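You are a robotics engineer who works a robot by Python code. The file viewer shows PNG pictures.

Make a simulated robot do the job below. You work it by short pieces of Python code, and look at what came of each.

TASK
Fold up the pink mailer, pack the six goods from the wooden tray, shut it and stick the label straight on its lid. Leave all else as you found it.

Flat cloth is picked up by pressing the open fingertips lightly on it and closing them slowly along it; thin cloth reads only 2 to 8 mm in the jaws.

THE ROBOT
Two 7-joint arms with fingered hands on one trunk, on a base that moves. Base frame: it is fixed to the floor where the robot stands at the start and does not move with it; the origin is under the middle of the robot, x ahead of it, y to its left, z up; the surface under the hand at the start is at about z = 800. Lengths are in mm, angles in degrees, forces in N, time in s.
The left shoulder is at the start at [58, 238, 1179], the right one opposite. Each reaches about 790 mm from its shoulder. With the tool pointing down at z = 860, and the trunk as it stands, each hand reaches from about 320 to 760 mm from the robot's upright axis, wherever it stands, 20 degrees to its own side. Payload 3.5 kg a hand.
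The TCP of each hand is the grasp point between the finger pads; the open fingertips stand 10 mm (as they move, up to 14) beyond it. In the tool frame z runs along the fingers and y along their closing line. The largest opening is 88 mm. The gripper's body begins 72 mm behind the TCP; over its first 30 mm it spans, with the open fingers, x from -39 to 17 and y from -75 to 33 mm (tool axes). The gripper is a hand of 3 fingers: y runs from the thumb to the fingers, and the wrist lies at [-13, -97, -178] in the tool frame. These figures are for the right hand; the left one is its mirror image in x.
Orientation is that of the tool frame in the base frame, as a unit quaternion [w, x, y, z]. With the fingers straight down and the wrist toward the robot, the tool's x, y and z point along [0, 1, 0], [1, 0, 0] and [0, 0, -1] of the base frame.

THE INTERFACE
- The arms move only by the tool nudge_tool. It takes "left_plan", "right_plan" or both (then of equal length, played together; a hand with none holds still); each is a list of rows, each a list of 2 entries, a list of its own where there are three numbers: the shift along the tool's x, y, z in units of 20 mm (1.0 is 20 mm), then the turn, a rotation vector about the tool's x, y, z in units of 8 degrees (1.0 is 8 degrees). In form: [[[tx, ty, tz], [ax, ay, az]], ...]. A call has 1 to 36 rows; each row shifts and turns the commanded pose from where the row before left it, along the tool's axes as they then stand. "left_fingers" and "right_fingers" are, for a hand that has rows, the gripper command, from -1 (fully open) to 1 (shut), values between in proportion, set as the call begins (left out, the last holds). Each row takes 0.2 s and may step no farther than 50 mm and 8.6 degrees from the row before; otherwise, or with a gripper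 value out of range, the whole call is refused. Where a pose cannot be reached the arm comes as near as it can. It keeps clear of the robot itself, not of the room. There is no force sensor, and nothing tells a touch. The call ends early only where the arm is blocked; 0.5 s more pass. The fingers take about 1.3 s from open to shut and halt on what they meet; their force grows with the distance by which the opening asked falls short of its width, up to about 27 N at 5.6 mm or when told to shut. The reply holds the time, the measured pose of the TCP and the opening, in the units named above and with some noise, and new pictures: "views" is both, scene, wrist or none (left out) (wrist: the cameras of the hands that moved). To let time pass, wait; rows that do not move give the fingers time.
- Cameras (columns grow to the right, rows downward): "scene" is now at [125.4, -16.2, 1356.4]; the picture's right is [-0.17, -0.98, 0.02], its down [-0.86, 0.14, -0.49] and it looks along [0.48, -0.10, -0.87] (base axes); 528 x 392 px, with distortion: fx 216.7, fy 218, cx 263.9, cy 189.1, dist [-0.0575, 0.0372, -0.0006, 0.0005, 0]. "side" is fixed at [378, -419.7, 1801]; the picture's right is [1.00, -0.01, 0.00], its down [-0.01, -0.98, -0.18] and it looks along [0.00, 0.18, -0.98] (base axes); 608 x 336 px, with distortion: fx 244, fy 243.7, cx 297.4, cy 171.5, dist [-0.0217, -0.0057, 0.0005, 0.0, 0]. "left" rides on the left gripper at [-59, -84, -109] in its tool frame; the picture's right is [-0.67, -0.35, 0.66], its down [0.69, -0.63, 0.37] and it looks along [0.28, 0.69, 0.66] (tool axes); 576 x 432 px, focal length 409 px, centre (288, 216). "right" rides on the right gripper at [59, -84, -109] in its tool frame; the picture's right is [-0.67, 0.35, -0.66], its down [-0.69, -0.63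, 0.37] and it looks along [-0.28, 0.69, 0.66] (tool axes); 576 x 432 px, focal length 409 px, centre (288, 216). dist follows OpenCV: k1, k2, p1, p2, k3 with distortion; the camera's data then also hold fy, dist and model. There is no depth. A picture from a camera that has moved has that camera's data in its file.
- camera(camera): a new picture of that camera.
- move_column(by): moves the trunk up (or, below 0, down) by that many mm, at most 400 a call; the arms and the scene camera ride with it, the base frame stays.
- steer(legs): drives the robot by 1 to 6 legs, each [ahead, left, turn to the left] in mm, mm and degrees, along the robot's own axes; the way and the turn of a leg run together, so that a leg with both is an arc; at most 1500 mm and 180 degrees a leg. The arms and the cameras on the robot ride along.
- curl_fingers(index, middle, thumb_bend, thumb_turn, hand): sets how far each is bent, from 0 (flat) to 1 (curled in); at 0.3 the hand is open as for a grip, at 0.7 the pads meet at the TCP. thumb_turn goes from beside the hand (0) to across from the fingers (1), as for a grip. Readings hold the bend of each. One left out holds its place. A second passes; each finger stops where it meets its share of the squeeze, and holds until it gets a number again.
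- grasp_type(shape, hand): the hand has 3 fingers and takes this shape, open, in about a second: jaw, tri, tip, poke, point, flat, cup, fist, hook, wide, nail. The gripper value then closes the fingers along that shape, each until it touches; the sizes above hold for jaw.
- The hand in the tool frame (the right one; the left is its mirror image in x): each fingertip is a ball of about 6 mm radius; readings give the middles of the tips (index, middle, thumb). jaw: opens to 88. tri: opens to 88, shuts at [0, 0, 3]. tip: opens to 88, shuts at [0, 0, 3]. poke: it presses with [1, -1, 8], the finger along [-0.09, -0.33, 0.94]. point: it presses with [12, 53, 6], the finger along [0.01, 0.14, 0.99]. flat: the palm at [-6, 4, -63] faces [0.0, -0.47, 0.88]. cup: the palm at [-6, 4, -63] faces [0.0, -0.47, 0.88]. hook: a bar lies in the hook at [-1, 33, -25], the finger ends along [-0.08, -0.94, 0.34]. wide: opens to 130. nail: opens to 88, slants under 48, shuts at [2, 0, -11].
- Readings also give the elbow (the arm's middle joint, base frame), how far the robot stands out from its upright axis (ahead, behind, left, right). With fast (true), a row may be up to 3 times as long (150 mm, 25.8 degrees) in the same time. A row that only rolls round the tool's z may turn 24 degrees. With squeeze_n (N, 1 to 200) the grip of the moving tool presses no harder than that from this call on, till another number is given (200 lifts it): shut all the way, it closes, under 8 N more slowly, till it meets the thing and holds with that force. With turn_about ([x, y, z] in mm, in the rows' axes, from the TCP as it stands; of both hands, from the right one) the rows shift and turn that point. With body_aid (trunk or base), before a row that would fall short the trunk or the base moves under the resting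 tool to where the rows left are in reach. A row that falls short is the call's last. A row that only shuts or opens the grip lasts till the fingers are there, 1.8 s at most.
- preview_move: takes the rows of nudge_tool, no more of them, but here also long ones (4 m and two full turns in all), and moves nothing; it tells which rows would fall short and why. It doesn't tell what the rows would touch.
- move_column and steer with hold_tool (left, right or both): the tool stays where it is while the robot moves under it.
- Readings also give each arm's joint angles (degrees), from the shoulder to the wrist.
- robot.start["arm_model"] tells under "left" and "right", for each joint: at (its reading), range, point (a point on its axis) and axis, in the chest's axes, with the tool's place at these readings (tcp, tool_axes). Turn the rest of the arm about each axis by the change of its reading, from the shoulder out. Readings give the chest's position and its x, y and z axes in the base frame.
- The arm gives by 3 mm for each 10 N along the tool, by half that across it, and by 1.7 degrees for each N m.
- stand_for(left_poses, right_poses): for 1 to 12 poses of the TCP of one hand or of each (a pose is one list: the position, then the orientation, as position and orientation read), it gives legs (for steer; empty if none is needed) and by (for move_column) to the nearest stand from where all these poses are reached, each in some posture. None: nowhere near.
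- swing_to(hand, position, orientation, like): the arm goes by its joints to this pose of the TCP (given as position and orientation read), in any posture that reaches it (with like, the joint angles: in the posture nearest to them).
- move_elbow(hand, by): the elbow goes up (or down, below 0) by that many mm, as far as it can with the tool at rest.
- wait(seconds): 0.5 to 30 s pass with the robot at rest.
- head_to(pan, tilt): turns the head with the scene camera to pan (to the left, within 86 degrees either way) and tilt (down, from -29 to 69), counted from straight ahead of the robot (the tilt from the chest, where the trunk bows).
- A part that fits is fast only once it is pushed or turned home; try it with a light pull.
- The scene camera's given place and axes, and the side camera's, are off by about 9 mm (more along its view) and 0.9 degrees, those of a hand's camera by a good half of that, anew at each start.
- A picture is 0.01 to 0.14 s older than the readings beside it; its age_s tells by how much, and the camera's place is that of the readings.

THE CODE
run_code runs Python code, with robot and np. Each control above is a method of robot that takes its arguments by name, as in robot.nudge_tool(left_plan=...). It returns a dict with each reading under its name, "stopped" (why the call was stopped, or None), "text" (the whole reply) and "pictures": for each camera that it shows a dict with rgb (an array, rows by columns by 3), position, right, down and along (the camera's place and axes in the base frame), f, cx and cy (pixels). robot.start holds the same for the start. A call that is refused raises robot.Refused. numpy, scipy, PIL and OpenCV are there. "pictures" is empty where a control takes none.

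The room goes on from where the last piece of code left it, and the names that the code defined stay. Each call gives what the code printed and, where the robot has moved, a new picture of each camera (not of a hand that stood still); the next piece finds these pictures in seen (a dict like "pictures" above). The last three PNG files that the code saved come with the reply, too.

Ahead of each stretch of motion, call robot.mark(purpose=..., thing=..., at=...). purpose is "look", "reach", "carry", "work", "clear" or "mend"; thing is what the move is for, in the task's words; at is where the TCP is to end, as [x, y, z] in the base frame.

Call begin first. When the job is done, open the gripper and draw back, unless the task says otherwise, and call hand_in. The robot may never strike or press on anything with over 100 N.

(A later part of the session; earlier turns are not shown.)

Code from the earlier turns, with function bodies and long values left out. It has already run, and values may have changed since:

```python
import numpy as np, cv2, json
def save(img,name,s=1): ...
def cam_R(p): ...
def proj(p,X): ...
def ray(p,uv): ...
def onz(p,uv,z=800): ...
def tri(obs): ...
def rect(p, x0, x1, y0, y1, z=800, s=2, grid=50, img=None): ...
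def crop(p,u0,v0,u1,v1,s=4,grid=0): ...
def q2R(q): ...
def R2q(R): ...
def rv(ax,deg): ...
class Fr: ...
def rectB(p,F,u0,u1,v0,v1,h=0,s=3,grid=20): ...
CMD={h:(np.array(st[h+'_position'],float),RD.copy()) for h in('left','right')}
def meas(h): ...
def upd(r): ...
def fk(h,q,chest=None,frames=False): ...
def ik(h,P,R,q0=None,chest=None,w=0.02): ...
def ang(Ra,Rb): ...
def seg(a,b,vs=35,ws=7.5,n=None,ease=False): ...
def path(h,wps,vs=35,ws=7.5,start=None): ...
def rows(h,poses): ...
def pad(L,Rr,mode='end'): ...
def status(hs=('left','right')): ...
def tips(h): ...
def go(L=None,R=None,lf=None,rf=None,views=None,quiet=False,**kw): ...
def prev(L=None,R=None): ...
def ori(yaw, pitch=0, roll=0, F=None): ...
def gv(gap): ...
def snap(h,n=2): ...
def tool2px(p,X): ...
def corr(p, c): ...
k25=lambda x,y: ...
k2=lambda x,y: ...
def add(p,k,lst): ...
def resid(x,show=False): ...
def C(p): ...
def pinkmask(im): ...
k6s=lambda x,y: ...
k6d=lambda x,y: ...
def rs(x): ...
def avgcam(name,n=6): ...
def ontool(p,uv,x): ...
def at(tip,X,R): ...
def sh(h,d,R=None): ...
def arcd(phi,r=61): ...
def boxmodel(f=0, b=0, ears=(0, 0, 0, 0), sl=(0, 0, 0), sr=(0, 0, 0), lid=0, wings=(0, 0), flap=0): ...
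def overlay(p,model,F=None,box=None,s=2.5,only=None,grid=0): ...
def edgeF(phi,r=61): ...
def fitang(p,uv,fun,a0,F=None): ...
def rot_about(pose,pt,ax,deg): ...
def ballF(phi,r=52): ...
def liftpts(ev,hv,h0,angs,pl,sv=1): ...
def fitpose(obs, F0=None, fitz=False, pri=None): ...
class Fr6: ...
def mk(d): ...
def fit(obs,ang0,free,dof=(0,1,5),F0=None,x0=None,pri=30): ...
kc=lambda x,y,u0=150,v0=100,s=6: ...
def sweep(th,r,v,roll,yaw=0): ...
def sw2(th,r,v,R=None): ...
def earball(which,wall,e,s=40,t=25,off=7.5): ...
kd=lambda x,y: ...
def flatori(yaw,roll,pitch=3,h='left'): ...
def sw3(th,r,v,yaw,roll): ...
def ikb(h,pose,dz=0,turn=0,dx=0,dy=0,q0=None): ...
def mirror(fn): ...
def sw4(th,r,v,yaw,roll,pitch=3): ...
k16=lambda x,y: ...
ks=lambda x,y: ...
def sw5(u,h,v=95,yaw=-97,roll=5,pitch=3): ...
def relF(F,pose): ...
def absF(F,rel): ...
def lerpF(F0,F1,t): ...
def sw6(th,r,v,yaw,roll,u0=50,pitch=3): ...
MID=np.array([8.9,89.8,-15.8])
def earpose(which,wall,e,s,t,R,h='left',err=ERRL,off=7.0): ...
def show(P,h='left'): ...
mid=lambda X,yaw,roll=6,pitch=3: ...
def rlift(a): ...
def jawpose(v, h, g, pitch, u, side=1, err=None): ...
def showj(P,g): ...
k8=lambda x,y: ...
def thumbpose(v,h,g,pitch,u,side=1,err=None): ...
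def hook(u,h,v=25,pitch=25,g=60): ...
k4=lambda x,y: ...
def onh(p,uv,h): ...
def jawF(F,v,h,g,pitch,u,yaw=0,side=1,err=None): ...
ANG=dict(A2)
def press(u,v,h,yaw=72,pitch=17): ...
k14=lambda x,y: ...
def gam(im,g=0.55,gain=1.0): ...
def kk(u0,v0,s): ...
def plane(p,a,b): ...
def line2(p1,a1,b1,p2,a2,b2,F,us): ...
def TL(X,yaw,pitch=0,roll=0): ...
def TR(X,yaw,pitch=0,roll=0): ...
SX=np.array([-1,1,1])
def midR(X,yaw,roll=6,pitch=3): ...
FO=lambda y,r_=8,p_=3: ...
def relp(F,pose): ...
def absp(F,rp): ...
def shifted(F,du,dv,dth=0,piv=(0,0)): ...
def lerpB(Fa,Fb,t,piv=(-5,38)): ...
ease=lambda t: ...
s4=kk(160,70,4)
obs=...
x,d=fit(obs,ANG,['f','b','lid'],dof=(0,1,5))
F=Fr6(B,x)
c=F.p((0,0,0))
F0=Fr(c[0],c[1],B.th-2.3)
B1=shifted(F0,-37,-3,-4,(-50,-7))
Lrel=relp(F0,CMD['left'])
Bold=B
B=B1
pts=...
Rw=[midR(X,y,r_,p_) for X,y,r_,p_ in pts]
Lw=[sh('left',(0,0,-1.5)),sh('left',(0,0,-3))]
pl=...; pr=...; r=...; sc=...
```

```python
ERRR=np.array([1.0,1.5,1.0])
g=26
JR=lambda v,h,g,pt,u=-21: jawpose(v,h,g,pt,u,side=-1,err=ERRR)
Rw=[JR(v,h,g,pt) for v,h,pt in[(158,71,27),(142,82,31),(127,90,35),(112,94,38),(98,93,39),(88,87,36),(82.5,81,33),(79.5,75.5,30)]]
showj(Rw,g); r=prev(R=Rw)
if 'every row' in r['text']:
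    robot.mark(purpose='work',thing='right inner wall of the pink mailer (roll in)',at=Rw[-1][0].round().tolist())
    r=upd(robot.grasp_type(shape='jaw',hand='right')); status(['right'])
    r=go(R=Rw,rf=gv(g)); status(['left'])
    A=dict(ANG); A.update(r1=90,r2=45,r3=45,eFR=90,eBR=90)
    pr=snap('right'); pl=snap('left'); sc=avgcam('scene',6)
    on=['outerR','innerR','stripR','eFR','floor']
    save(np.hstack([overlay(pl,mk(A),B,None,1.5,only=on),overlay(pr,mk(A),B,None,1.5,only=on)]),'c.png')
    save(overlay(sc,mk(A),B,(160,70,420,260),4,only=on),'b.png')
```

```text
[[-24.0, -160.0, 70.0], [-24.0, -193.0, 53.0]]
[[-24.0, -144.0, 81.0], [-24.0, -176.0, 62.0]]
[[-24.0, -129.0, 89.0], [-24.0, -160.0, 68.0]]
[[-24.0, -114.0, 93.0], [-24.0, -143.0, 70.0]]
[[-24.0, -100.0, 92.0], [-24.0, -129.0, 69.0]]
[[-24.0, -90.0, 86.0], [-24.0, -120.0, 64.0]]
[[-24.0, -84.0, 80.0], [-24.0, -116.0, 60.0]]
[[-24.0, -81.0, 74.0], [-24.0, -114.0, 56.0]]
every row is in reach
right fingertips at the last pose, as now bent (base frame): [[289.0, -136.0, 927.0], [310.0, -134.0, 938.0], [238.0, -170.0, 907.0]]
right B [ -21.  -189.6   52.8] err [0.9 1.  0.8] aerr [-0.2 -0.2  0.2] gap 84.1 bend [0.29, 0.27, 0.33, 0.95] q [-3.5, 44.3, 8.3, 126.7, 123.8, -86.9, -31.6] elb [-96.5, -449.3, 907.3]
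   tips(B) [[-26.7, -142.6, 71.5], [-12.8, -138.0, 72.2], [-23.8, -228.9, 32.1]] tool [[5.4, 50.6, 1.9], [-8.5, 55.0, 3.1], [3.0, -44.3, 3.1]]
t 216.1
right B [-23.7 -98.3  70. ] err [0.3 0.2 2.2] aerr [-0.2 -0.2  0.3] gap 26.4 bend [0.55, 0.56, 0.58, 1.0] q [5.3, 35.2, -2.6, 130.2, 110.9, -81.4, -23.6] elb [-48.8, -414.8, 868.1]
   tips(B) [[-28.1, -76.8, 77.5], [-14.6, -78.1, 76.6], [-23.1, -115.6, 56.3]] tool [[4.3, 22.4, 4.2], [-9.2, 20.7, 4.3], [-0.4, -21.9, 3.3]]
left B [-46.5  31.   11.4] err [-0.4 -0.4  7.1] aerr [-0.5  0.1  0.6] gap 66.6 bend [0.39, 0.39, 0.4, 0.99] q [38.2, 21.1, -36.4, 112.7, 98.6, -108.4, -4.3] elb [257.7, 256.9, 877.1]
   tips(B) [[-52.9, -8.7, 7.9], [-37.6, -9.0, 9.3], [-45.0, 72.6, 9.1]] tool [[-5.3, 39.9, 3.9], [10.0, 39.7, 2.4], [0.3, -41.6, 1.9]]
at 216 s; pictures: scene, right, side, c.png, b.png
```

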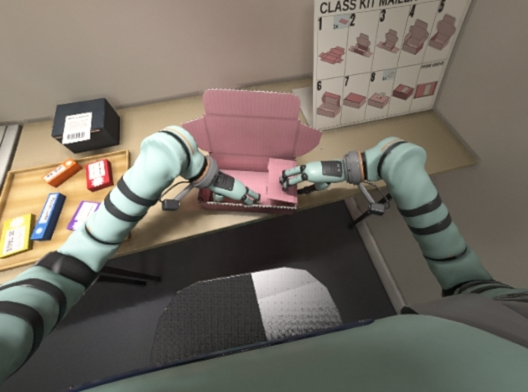

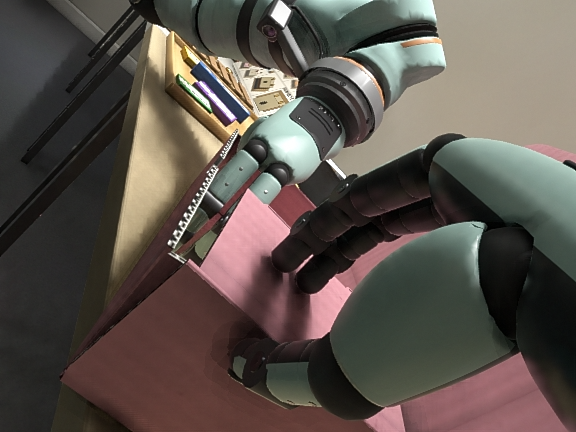

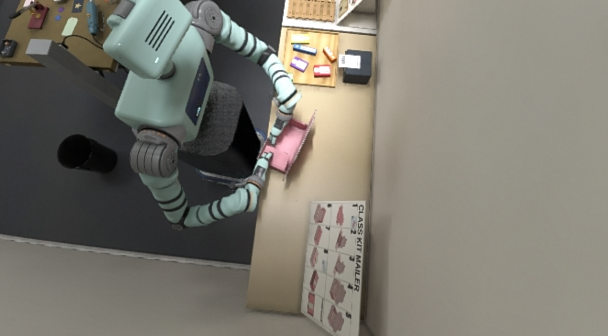

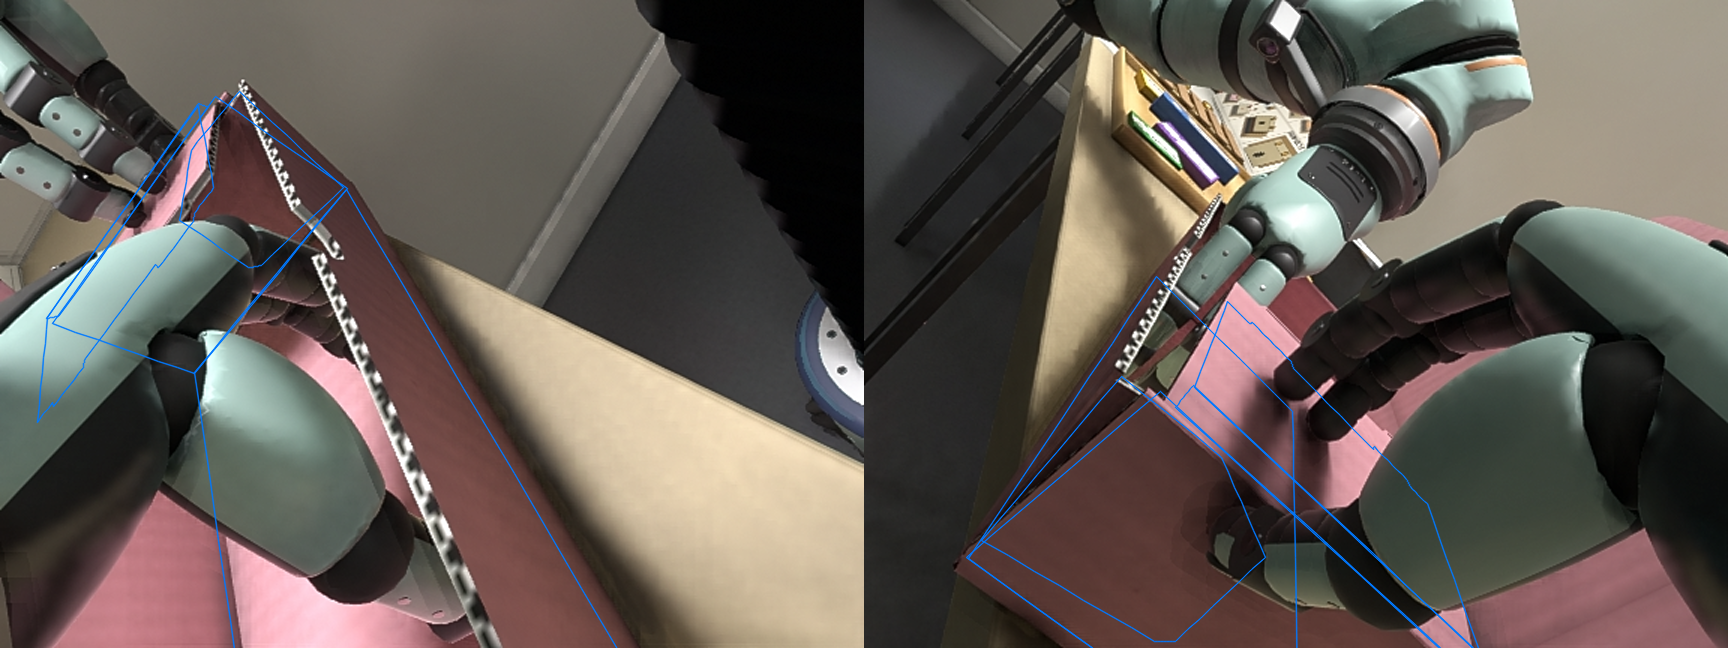

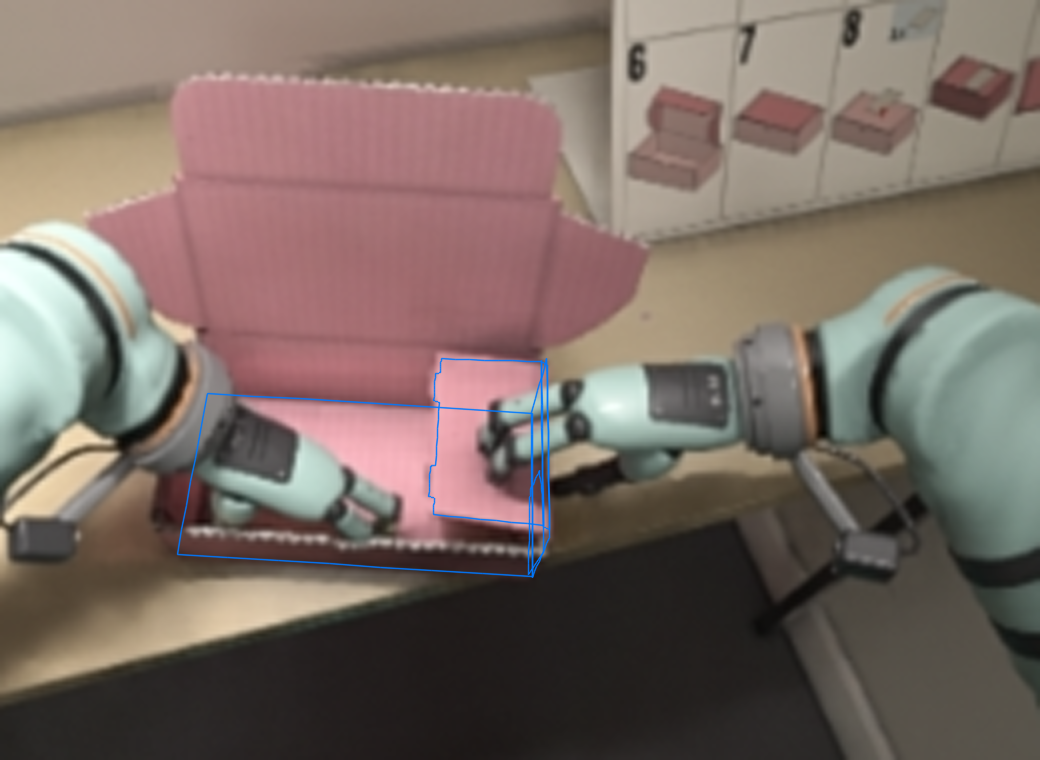

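```python
pr=snap('right',4); pl=snap('left',4)
save(crop(gam(pr['rgb'],0.8,1.2),140,170,280,300,8,grid=10),'a.png')
save(crop(gam(pl['rgb'],0.8,1.3),90,40,250,170,7,grid=10),'b.png')
save(crop(gam(pr['rgb'],0.8,1.2),40,340,120,410,8,grid=10),'c.png')
```

```text
at 216 s; pictures: a.png, b.png, c.png
```

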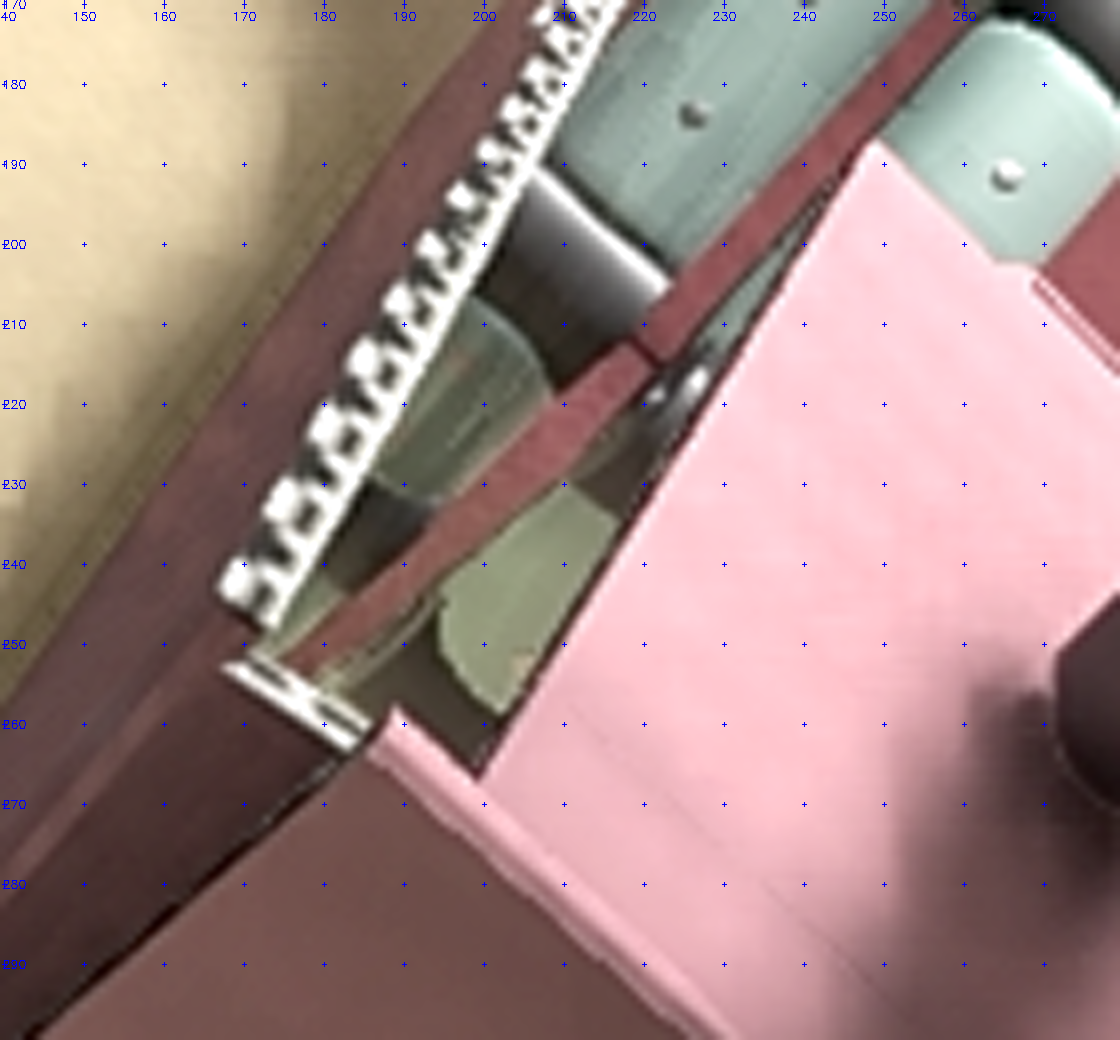

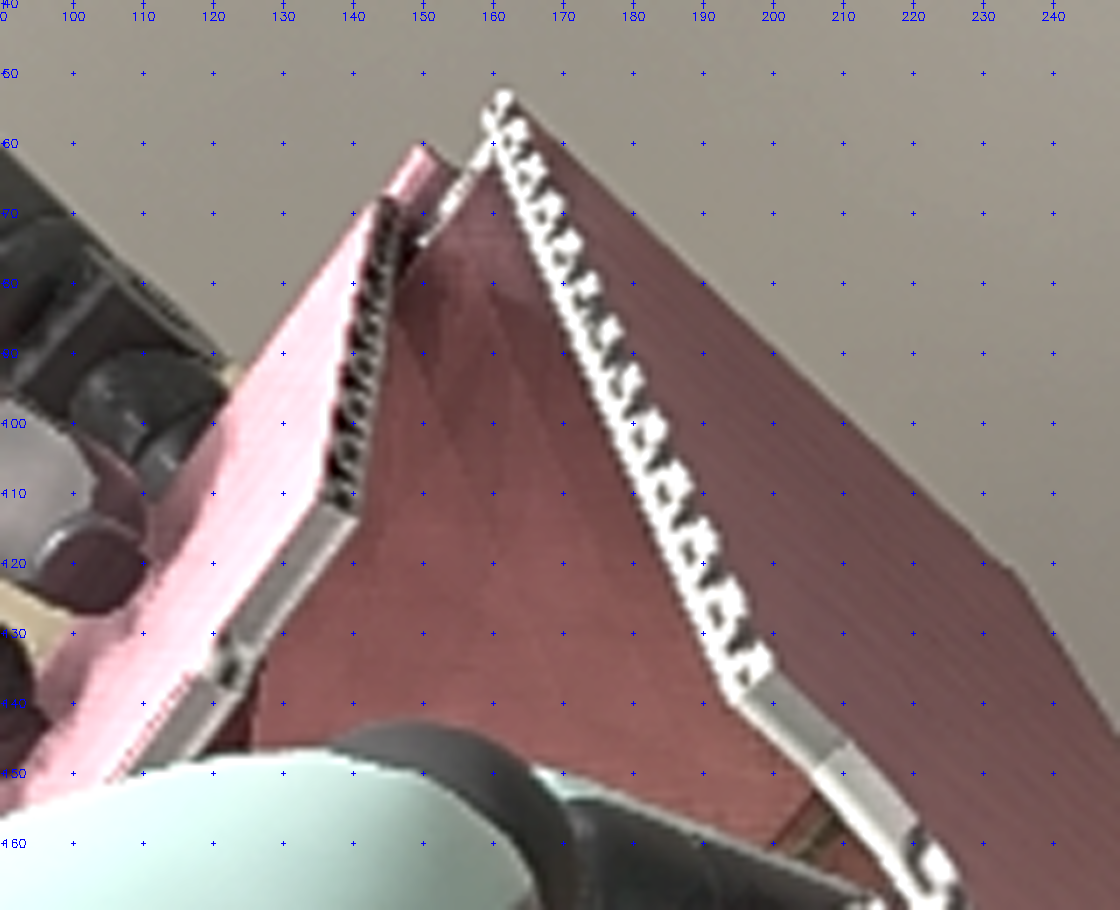

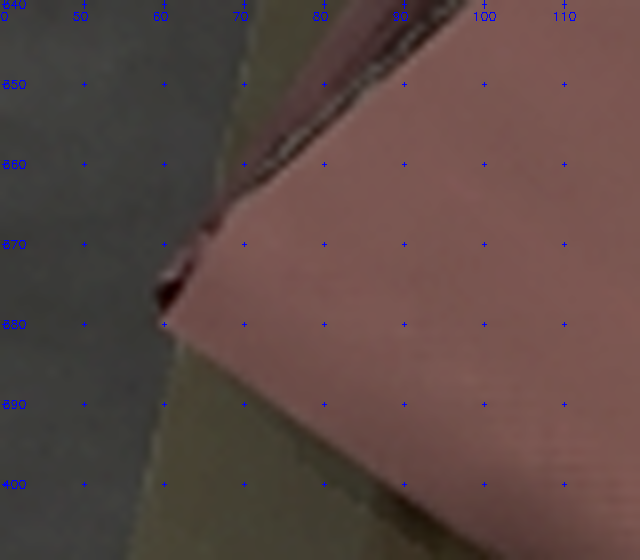

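```python
obs=[(pr,(61.5,376.5),'floor',2),(pr,(170.5,246),'front',9),(pr,(188,262),'outerR',2),(pr,(248.5,189),'innerR',10),(pr,(199.5,268),'stripR',3),(pl,(160.5,56),'front',9),(pl,(150.5,62),'outerR',2),(pl,(138.5,111.5),'innerR',10),(pl,(234,123),'floor',2),(pl,(197,137.5),'front',8),(pr,(237,130),'front',1)]
x,d=fit(obs[:-1],A,['f','r1','r2','r3'],dof=(0,1,2,5))
F=Fr6(B,x); print(F.inv(B.p(tips('right'))).round(1).tolist())
for nm,ur,ul in[('front top',(170.5,246),(160.5,56)),('outer top',(188.5,259),(149.5,60.5)),('inner end',(248.5,187.5),(137,110.5)),('ear top',(184,262),(150,73))]:
    X=tri([(C(pr),ur),(C(pl),ul)]); print(nm,F.inv(X[0]).round(1),X[1])
```

```text
pose [-3.7  0.  -1.5  0.   0.   1.1] {'f': 83.1, 'r1': 90.9, 'r2': 41.3, 'r3': 41.8} res [1.4 0.9 1.  1.5 0.8 0.9 1.4 1.3 0.4 0.3]
[[-25.8, -76.3, 79.0], [-12.3, -77.9, 78.1], [-21.5, -115.3, 57.8]]
front top [ -63.9 -103.2   61.3] [array([-2.1, -0.8]), array([-1.1,  0.6])]
outer top [ -58.  -106.3   63.6] [array([-2.4, -0.7]), array([-1.3,  0.6])]
inner end [-49.8 -43.   74.8] [array([-2.7, -0.3]), array([-3. ,  0.7])]
ear top [ -55.3 -101.7   60.3] [array([3.9, 1.1]), array([ 2.1, -1. ])]
at 216 s; pictures: none, as the robot has not moved
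```

```python
c=F.p((0,-107,0)); G=Fr(0,0,B.th+1.1); o=c-G.R@np.array([0,-107,0.]); B=Fr(o[0],o[1],G.th); ANG.update(d); status(['right'])
ERRR=np.array([0.5,0.5,1.8])
THM=np.array([-0.4,-21.9,3.3])
def TH(v,h,pt,u=-22,yaw=90): return at(THM,np.array([u,-v,h])-ERRR,ori(yaw,pt))
Rw=[TH(113.5,50,26),TH(112.5,42.5,22),TH(112,36,17),TH(111.5,30.5,11),TH(111.5,26.5,4)]
showj(Rw,31.4)
robot.mark(purpose='work',thing='right inner wall of the pink mailer (roll in)',at=Rw[-1][0].round().tolist())
r=go(R=Rw); status(['left'])
A=dict(ANG); A.update(r1=90,r2=70,r3=77)
pr=snap('right'); pl=snap('left'); sc=avgcam('scene',6)
save(np.hstack([overlay(pl,mk(A),B,None,1.5,only=on),overlay(pr,mk(A),B,None,1.5,only=on)]),'c.png')
save(overlay(sc,mk(A),B,(160,70,420,260),4,only=on),'b.png')
```

```text
right B [-21.7 -97.9  70. ] err [0.3 0.2 2.2] aerr [-0.2 -0.2  0.3] gap 26.4 bend [0.55, 0.56, 0.58, 1.0] q [5.3, 35.2, -2.6, 130.2, 110.9, -81.4, -23.6] elb [-48.8, -414.8, 868.1]
   tips(B) [[-25.8, -76.3, 77.5], [-12.3, -77.9, 76.6], [-21.5, -115.3, 56.3]] tool [[4.3, 22.4, 4.2], [-9.2, 20.7, 4.3], [-0.4, -21.9, 3.3]]
[[-23.0, -75.0, 67.0], [-23.0, -114.0, 49.0]]
[[-23.0, -73.0, 57.0], [-23.0, -113.0, 42.0]]
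[[-23.0, -71.0, 47.0], [-23.0, -113.0, 35.0]]
[[-23.0, -70.0, 37.0], [-23.0, -112.0, 30.0]]
[[-23.0, -69.0, 28.0], [-23.0, -112.0, 26.0]]
t 218.0
right B [-25.4 -91.4  32.3] err [-2.5 -1.   2.8] aerr [-0.3 -0.2  0.2] gap 27.4 bend [0.62, 0.61, 0.56, 1.0] q [20.6, 42.9, -20.9, 132.3, 94.5, -93.7, 3.9] elb [23.1, -447.3, 899.5]
   tips(B) [[-30.3, -75.4, 30.6], [-17.5, -74.5, 30.0], [-25.4, -114.7, 29.2]] tool [[4.8, 15.9, 2.7], [-8.0, 16.7, 3.4], [0.0, -23.4, 1.6]]
left B [-42.2  31.7  11.4] err [-0.5 -0.5  7.1] aerr [-0.6  0.1  0.6] gap 66.5 bend [0.4, 0.4, 0.4, 0.99] q [38.0, 21.1, -36.3, 112.6, 98.6, -108.3, -4.5] elb [260.1, 258.3, 878.8]
   tips(B) [[-48.5, -7.6, 7.5], [-34.8, -9.0, 9.9], [-39.9, 73.2, 9.1]] tool [[-4.4, 39.5, 4.3], [9.4, 40.2, 1.9], [0.3, -41.6, 1.9]]
at 218 s; pictures: scene, right, side, c.png, b.png
```

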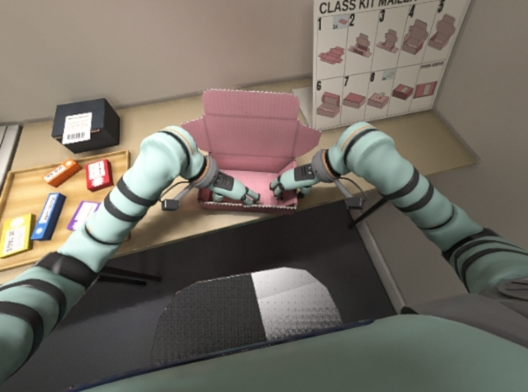

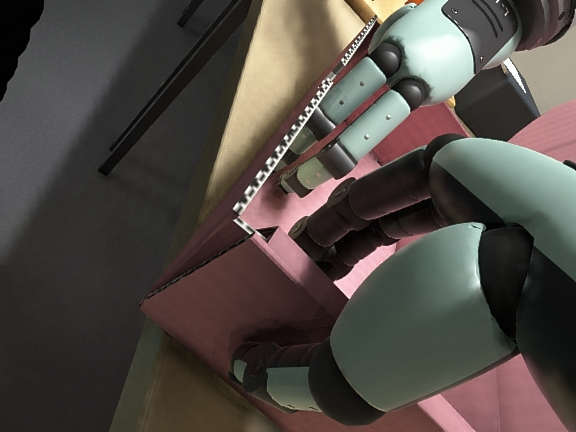

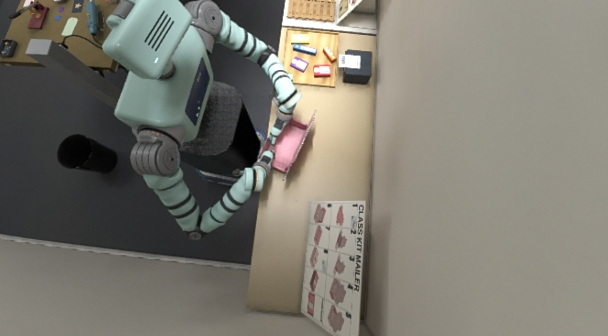

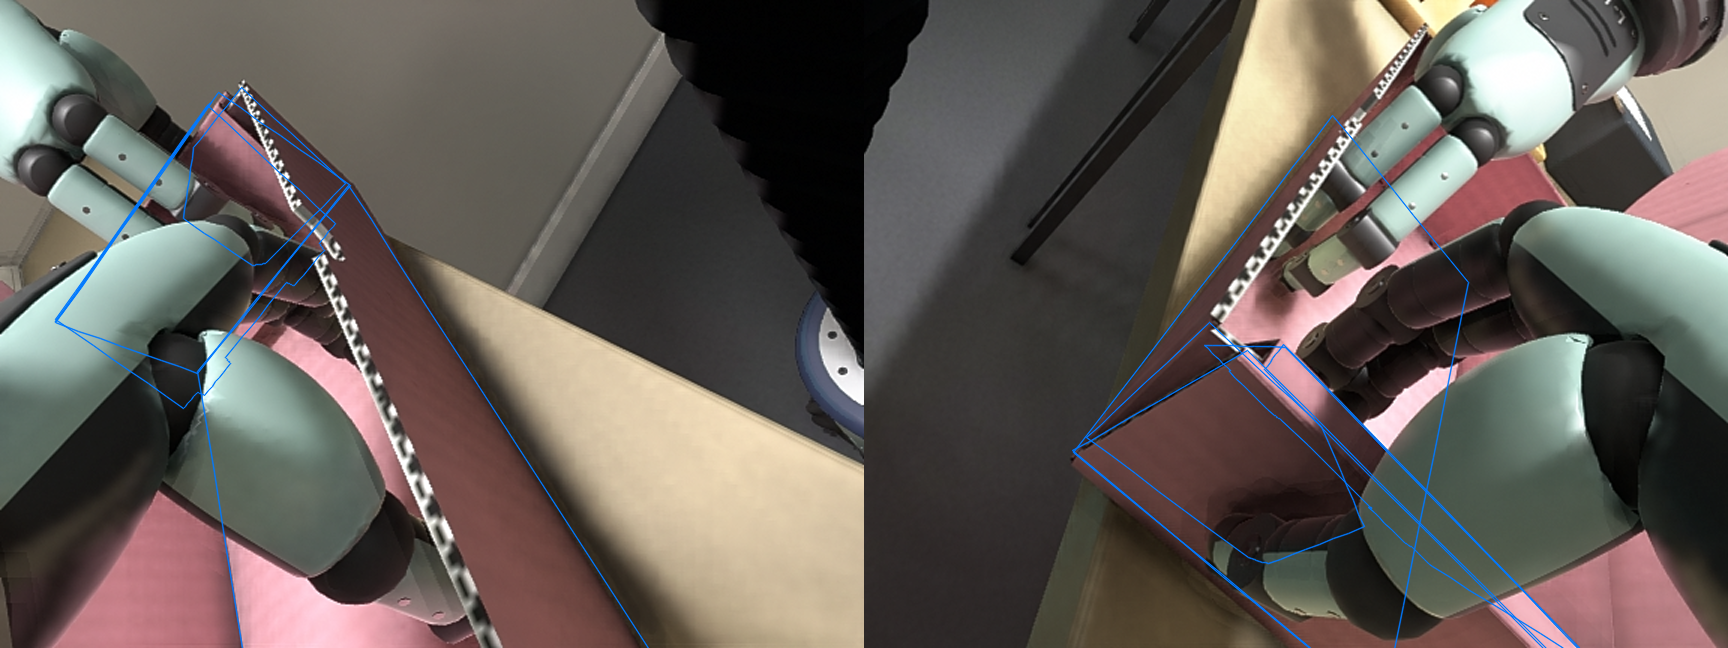

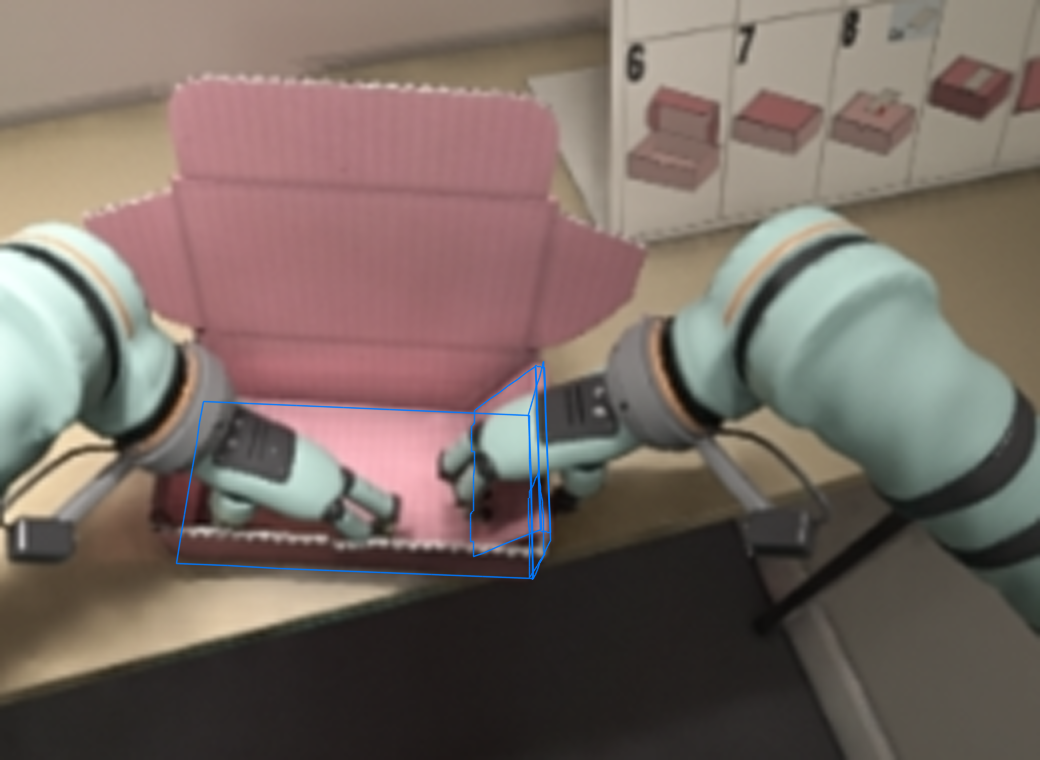

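```python
ERRR=np.array([-1.0,0.5,1.8])
Rw=[TR((-24,-96,29),90,0),TR((-23,-101,26),90,-4),TR((-22.5,-104,24),90,-7),TR((-22,-105,23),90,-8)]; Rw+=[Rw[-1]]*2
robot.mark(purpose='work',thing='right inner wall of the pink mailer (press out against the ears)',at=Rw[-1][0].round().tolist())
r=go(R=Rw,rf=1,squeeze_n=14); status(['left'])
A=dict(ANG); A.update(r1=90,r2=72,r3=108)
pr=snap('right',4); pl=snap('left',4); sc=avgcam('scene',6)
save(np.hstack([pl['rgb'],pr['rgb']]),'c.png',1.6)
save(overlay(sc,mk(A),B,(160,70,420,260),4,only=on),'b.png')
save(crop(gam(pr['rgb'],0.8,1.2),220,160,320,240,9,grid=10),'a.png')
```

```text
t 219.8
right B [ -22.3 -101.3   25.5] err [-1.3  4.2  4.3] aerr [-0.2 -0.2  0.2] gap 18.1 bend [0.67, 0.66, 0.62, 1.0] q [28.5, 46.0, -28.5, 131.9, 95.2, -102.8, 15.8] elb [56.0, -456.2, 920.8]
   tips(B) [[-27.4, -90.5, 21.7], [-13.1, -90.1, 21.9], [-22.5, -114.4, 26.5]] tool [[5.0, 11.3, 2.2], [-9.3, 11.6, 2.0], [0.2, -13.1, 0.9]]
left B [-42.4  32.4  11.4] err [-0.7  0.2  7.1] aerr [-0.4  0.2  0.6] gap 66.6 bend [0.39, 0.39, 0.4, 0.99] q [38.2, 21.0, -36.4, 112.6, 98.4, -108.4, -4.3] elb [258.9, 258.0, 877.7]
   tips(B) [[-48.7, -7.5, 9.0], [-34.0, -7.4, 9.4], [-39.6, 73.0, 8.6]] tool [[-4.3, 40.2, 2.7], [10.4, 39.4, 2.2], [0.9, -40.7, 2.5]]
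at 220 s; pictures: scene, right, side, c.png, b.png, a.png
```

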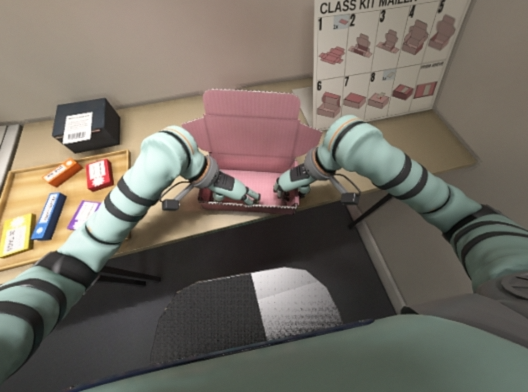

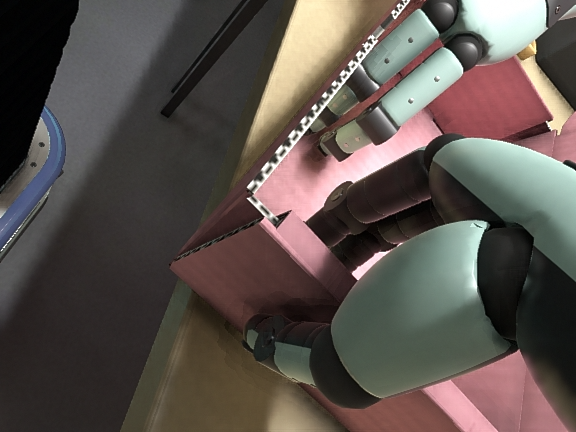

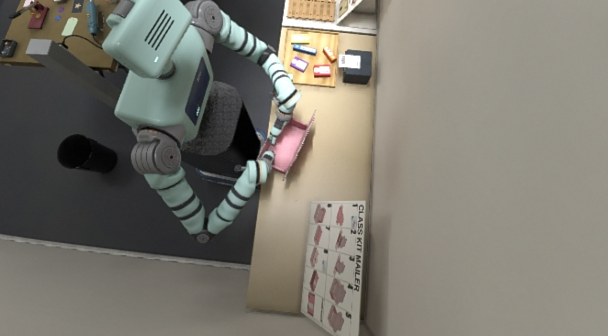

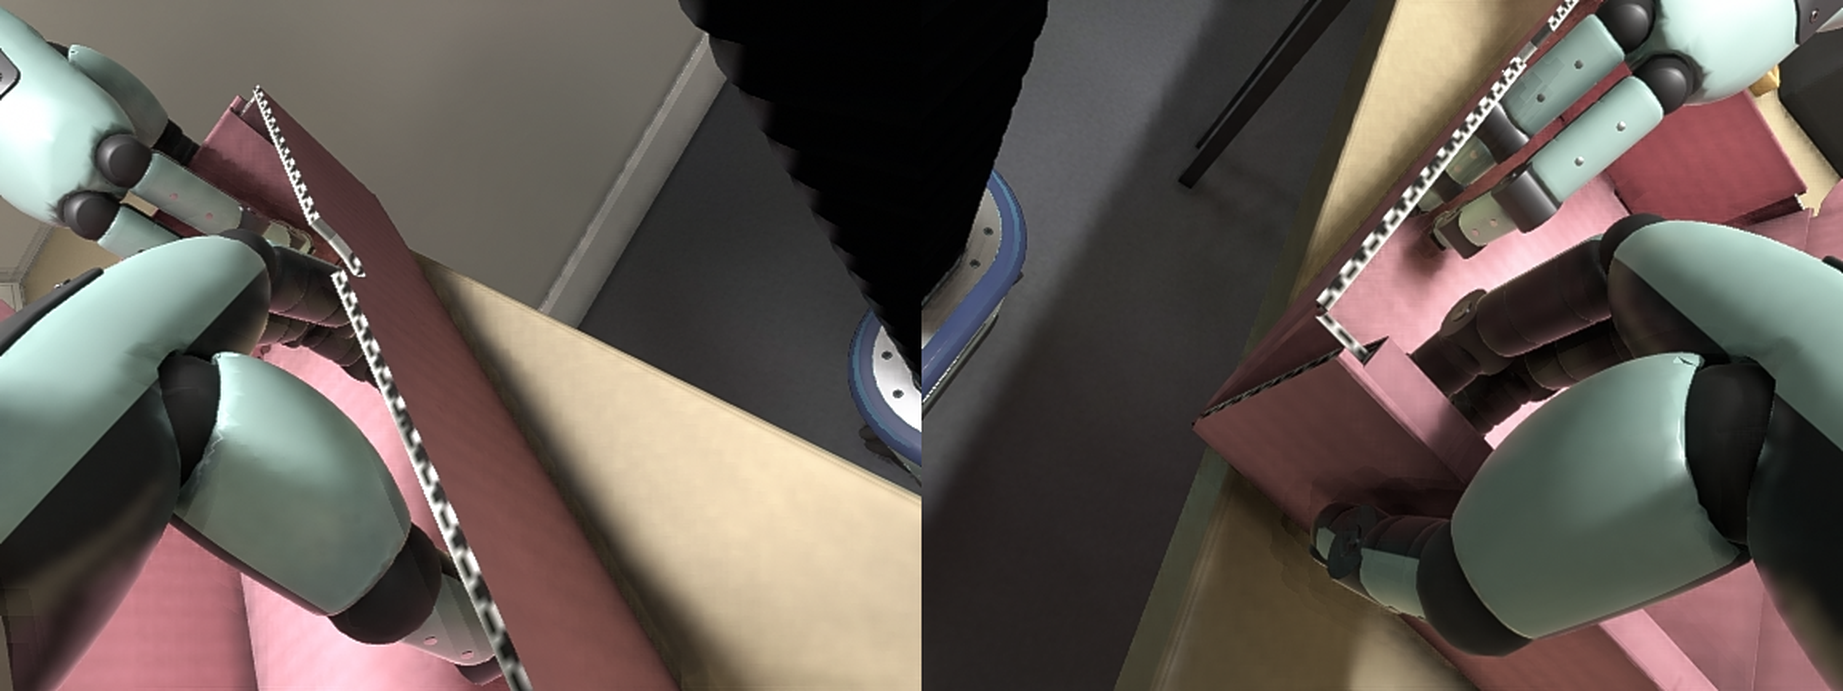

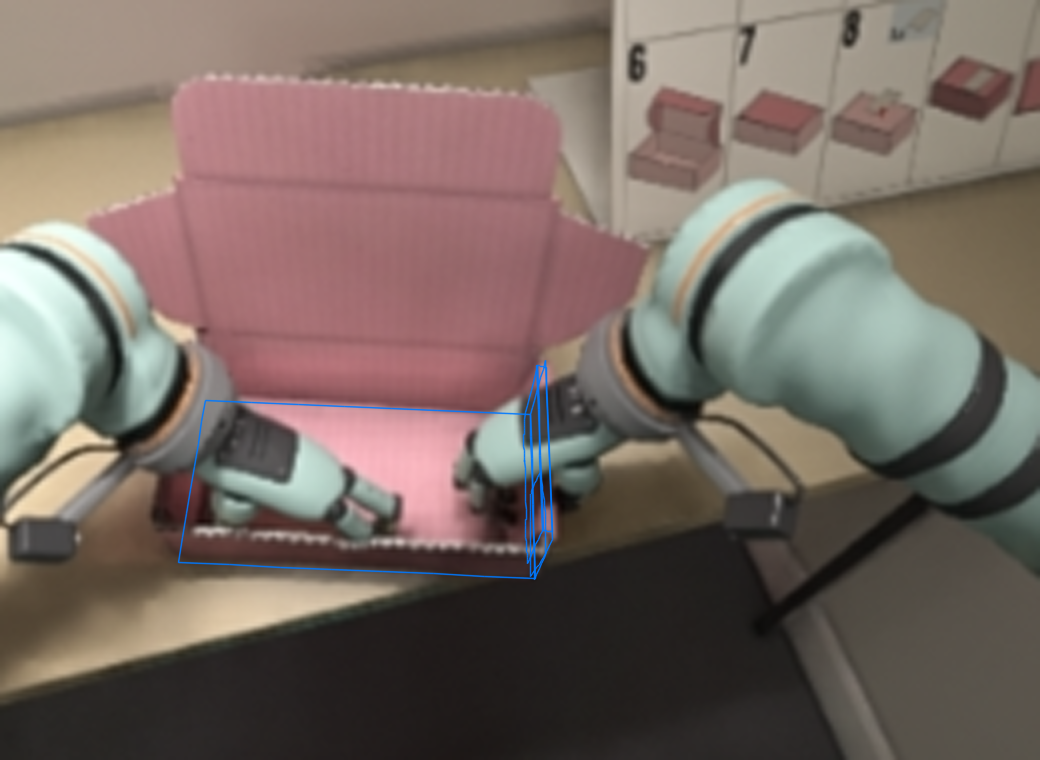

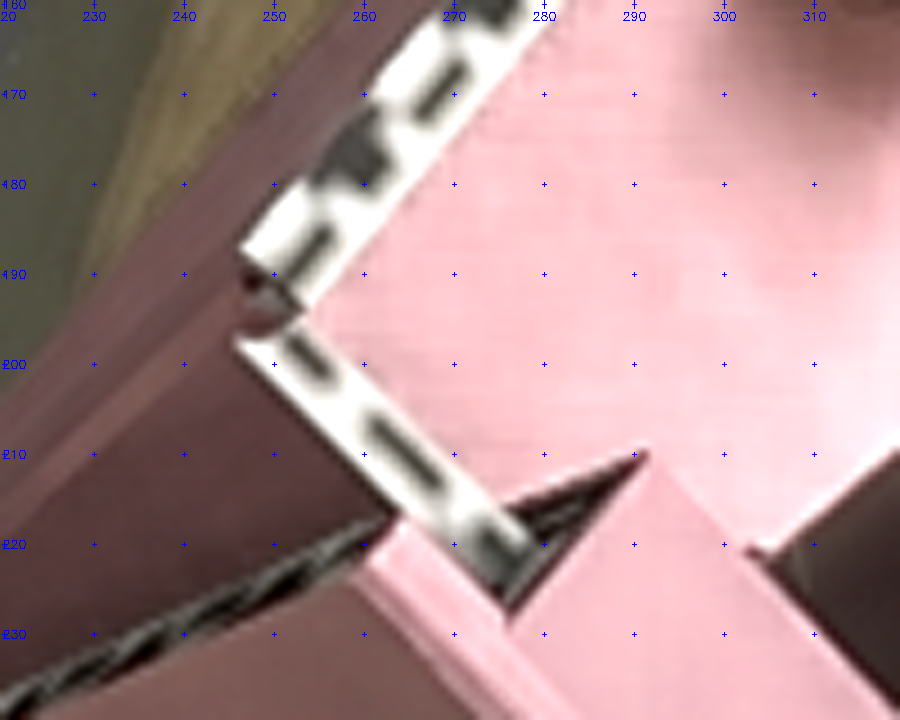

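```python
Rw=[sh('right',(0,1,0))]*4
robot.mark(purpose='work',thing='right inner wall of the pink mailer (press out against the ears)',at=Rw[-1][0].round().tolist())
r=go(R=Rw,rf=1,squeeze_n=25); status(['left'])
pr=snap('right',4); pl=snap('left',4)
save(np.hstack([pl['rgb'],pr['rgb']]),'c.png',1.6)
save(crop(gam(pr['rgb'],0.8,1.2),220,160,320,240,9,grid=10),'a.png')
```

```text
t 221.0
right B [ -22.  -102.8   24.1] err [-1.   1.7  2.9] aerr [-0.2 -0.2  0.4] gap 12.6 bend [0.71, 0.71, 0.63, 1.0] q [28.5, 46.0, -28.7, 131.9, 95.0, -102.9, 15.9] elb [56.0, -456.2, 920.8]
   tips(B) [[-24.3, -96.1, 22.3], [-12.0, -95.8, 22.9], [-21.1, -111.7, 24.4]] tool [[2.3, 6.9, 0.8], [-10.0, 7.0, 0.2], [-0.8, -8.9, 1.0]]
left B [-42.2  32.   11.4] err [-0.5 -0.2  7.1] aerr [-0.6  0.1  0.6] gap 66.5 bend [0.4, 0.4, 0.4, 0.99] q [38.1, 21.1, -36.3, 112.6, 98.6, -108.3, -4.5] elb [257.8, 257.0, 877.7]
   tips(B) [[-48.6, -6.7, 8.1], [-33.8, -7.9, 9.6], [-40.4, 73.7, 8.7]] tool [[-4.5, 38.9, 3.7], [10.4, 39.4, 2.2], [-0.2, -41.8, 2.3]]
at 221 s; pictures: scene, right, side, c.png, a.png
```

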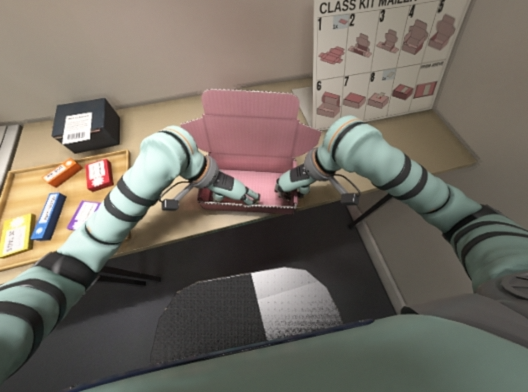

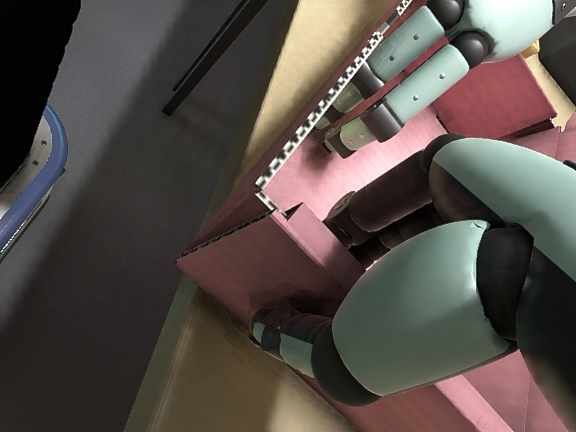

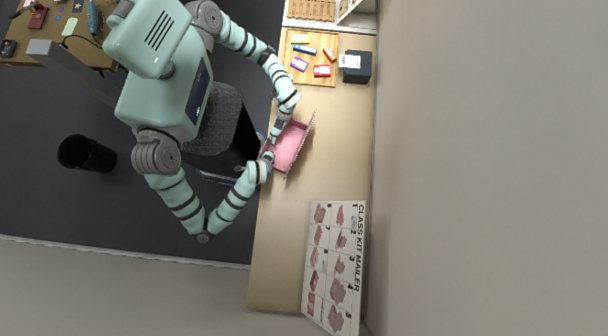

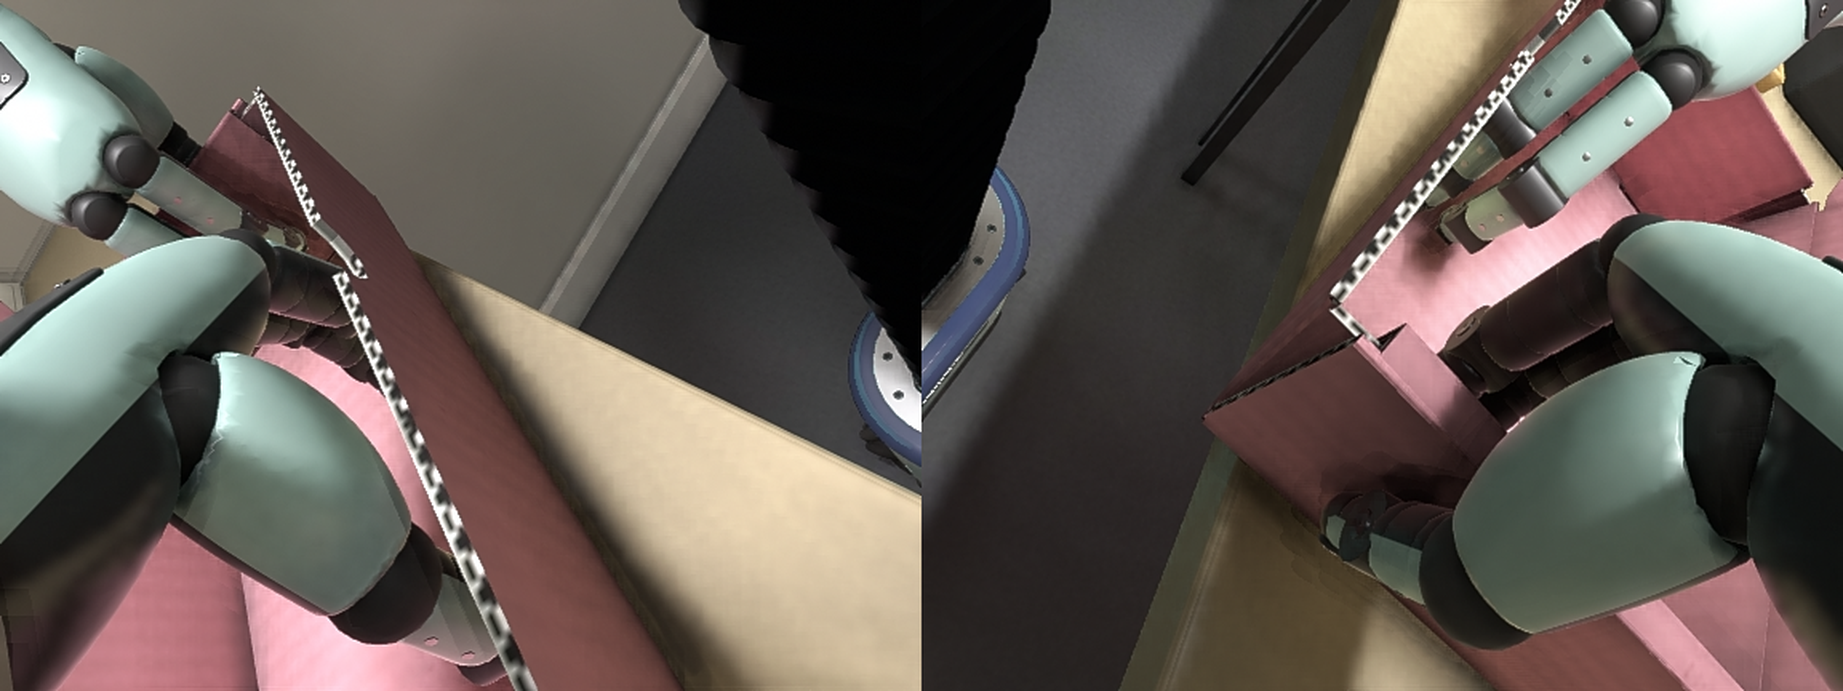

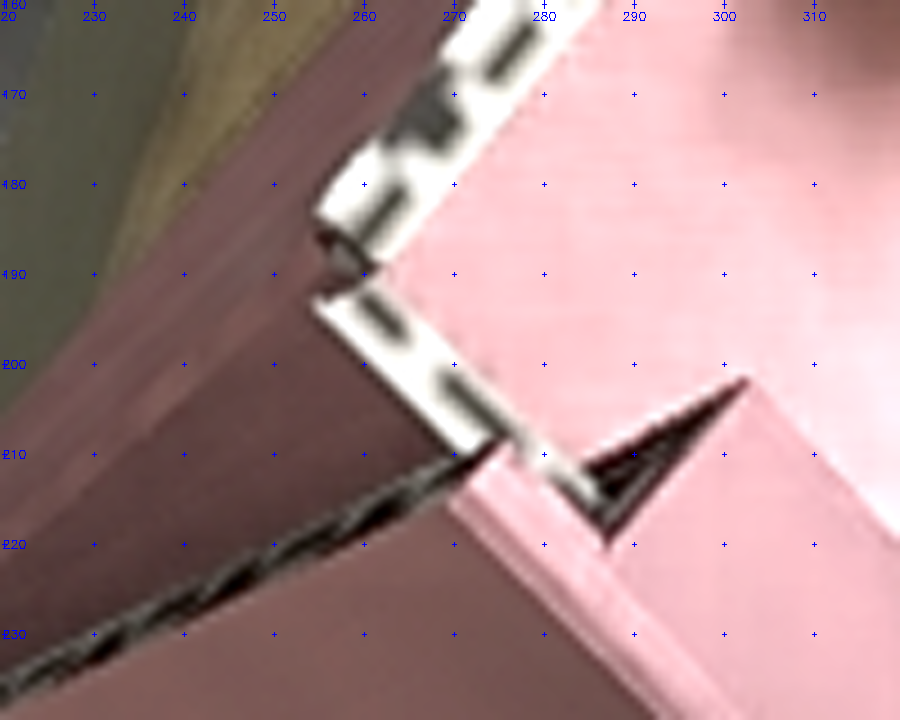

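```python
obs=[(pr,(177.5,262),'floor',2),(pr,(257.5,186),'front',9),(pr,(273,211.5),'outerR',2),(pr,(300.5,204),'stripR',2),(pl,(161,57),'front',9),(pl,(149.5,64),'outerR',2),(pl,(234,123),'floor',2),(pl,(197,138),'front',8),(pr,(381,33),'front',8),(pr,(444,132),'floor',0),(pr,(558,128),'back',1)]
x,d=fit(obs,A,['f','b','r1','r2'],dof=(0,1,2,5))
F=Fr6(B,x); print(F.inv(B.p(tips('right'))).round(1).tolist())
c=F.p((0,0,0)); B0=Fr(c[0],c[1],B.th+x[5]); B=B0; ANG.update(d); ANG['r3']=180-d['r2']; print(B.o,B.th)
B2=Fr(410,-45,-12)
Rrel=relp(B0,sh('right',(0,0,1)))
Lup=[TL((-44,31,22),-90,0),TL((-42,31,50),-90,0),TL((-36,30,88),-89,3)]
ts=[ease(t) for t in np.linspace(0,1,8)[1:]]
Rw=[CMD['right']]*3+[absp(lerpB(B0,B2,t,(-22,-104)),Rrel) for t in ts]
B=B2; ERRL=np.array([-0.5,0.5,1.0])
PK=np.array([-1.5,1.5,3.0])
def pokeL(u,v,h,yaw=-72,pitch=17): return at(PK,np.array([u,v,h])-ERRL,ori(yaw,pitch))
Lw=Lup+seg(Lup[-1],pokeL(15,-30,125,-78,12),n=6)+seg(pokeL(15,-30,125,-78,12),pokeL(30,-88,110),n=3)+[pokeL(32,-101,92)]
for k in range(len(Lw)):
    Rk=Rw[min(k,len(Rw)-1)]; print(k,B.inv(Lw[k][0]).round(0),B.inv(Rk[0]).round(0))
r=prev(Lw,Rw)
```

```text
pose [-1.   1.5 -1.5  0.   0.   0.6] {'f': 84.1, 'b': 75.5, 'r1': 89.1, 'r2': 70.0} res [2.3 1.9 0.8 0.9 0.4 1.6 0.9 2.3 1.4 8.3 1.3]
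[[-24.4, -97.3, 23.8], [-12.1, -97.2, 24.4], [-21.4, -113.0, 25.9]]
[ 331.23079843 -114.35671524  800.        ] -22.9958026560994
0 [-100.  -48.   20.] [-104. -184.   21.]
1 [-98. -48.  48.] [-104. -184.   21.]
2 [-92. -50.  86.] [-104. -184.   21.]
3 [-74. -46.  93.] [ -96. -177.   22.]
4 [-56. -43. 100.] [ -85. -166.   22.]
5 [-38. -39. 107.] [ -70. -152.   22.]
6 [-20. -35. 113.] [ -55. -138.   22.]
7 [ -2. -32. 120.] [ -40. -124.   22.]
8 [ 17. -28. 127.] [ -28. -113.   22.]
9 [ 21. -47. 122.] [ -21. -106.   22.]
10 [ 26. -67. 116.] [ -21. -106.   22.]
11 [ 31. -86. 111.] [ -21. -106.   22.]
12 [ 33. -99.  93.] [ -21. -106.   22.]
every row is in reach
left fingertips at the last pose, as now bent (base frame): [[423.0, -185.0, 903.0], [437.0, -184.0, 906.0], [418.0, -107.0, 881.0]]
right fingertips at the last pose, as now bent (base frame): [[367.0, -135.0, 820.0], [379.0, -137.0, 821.0], [366.0, -151.0, 823.0]]
at 221 s; pictures: scene, side
```

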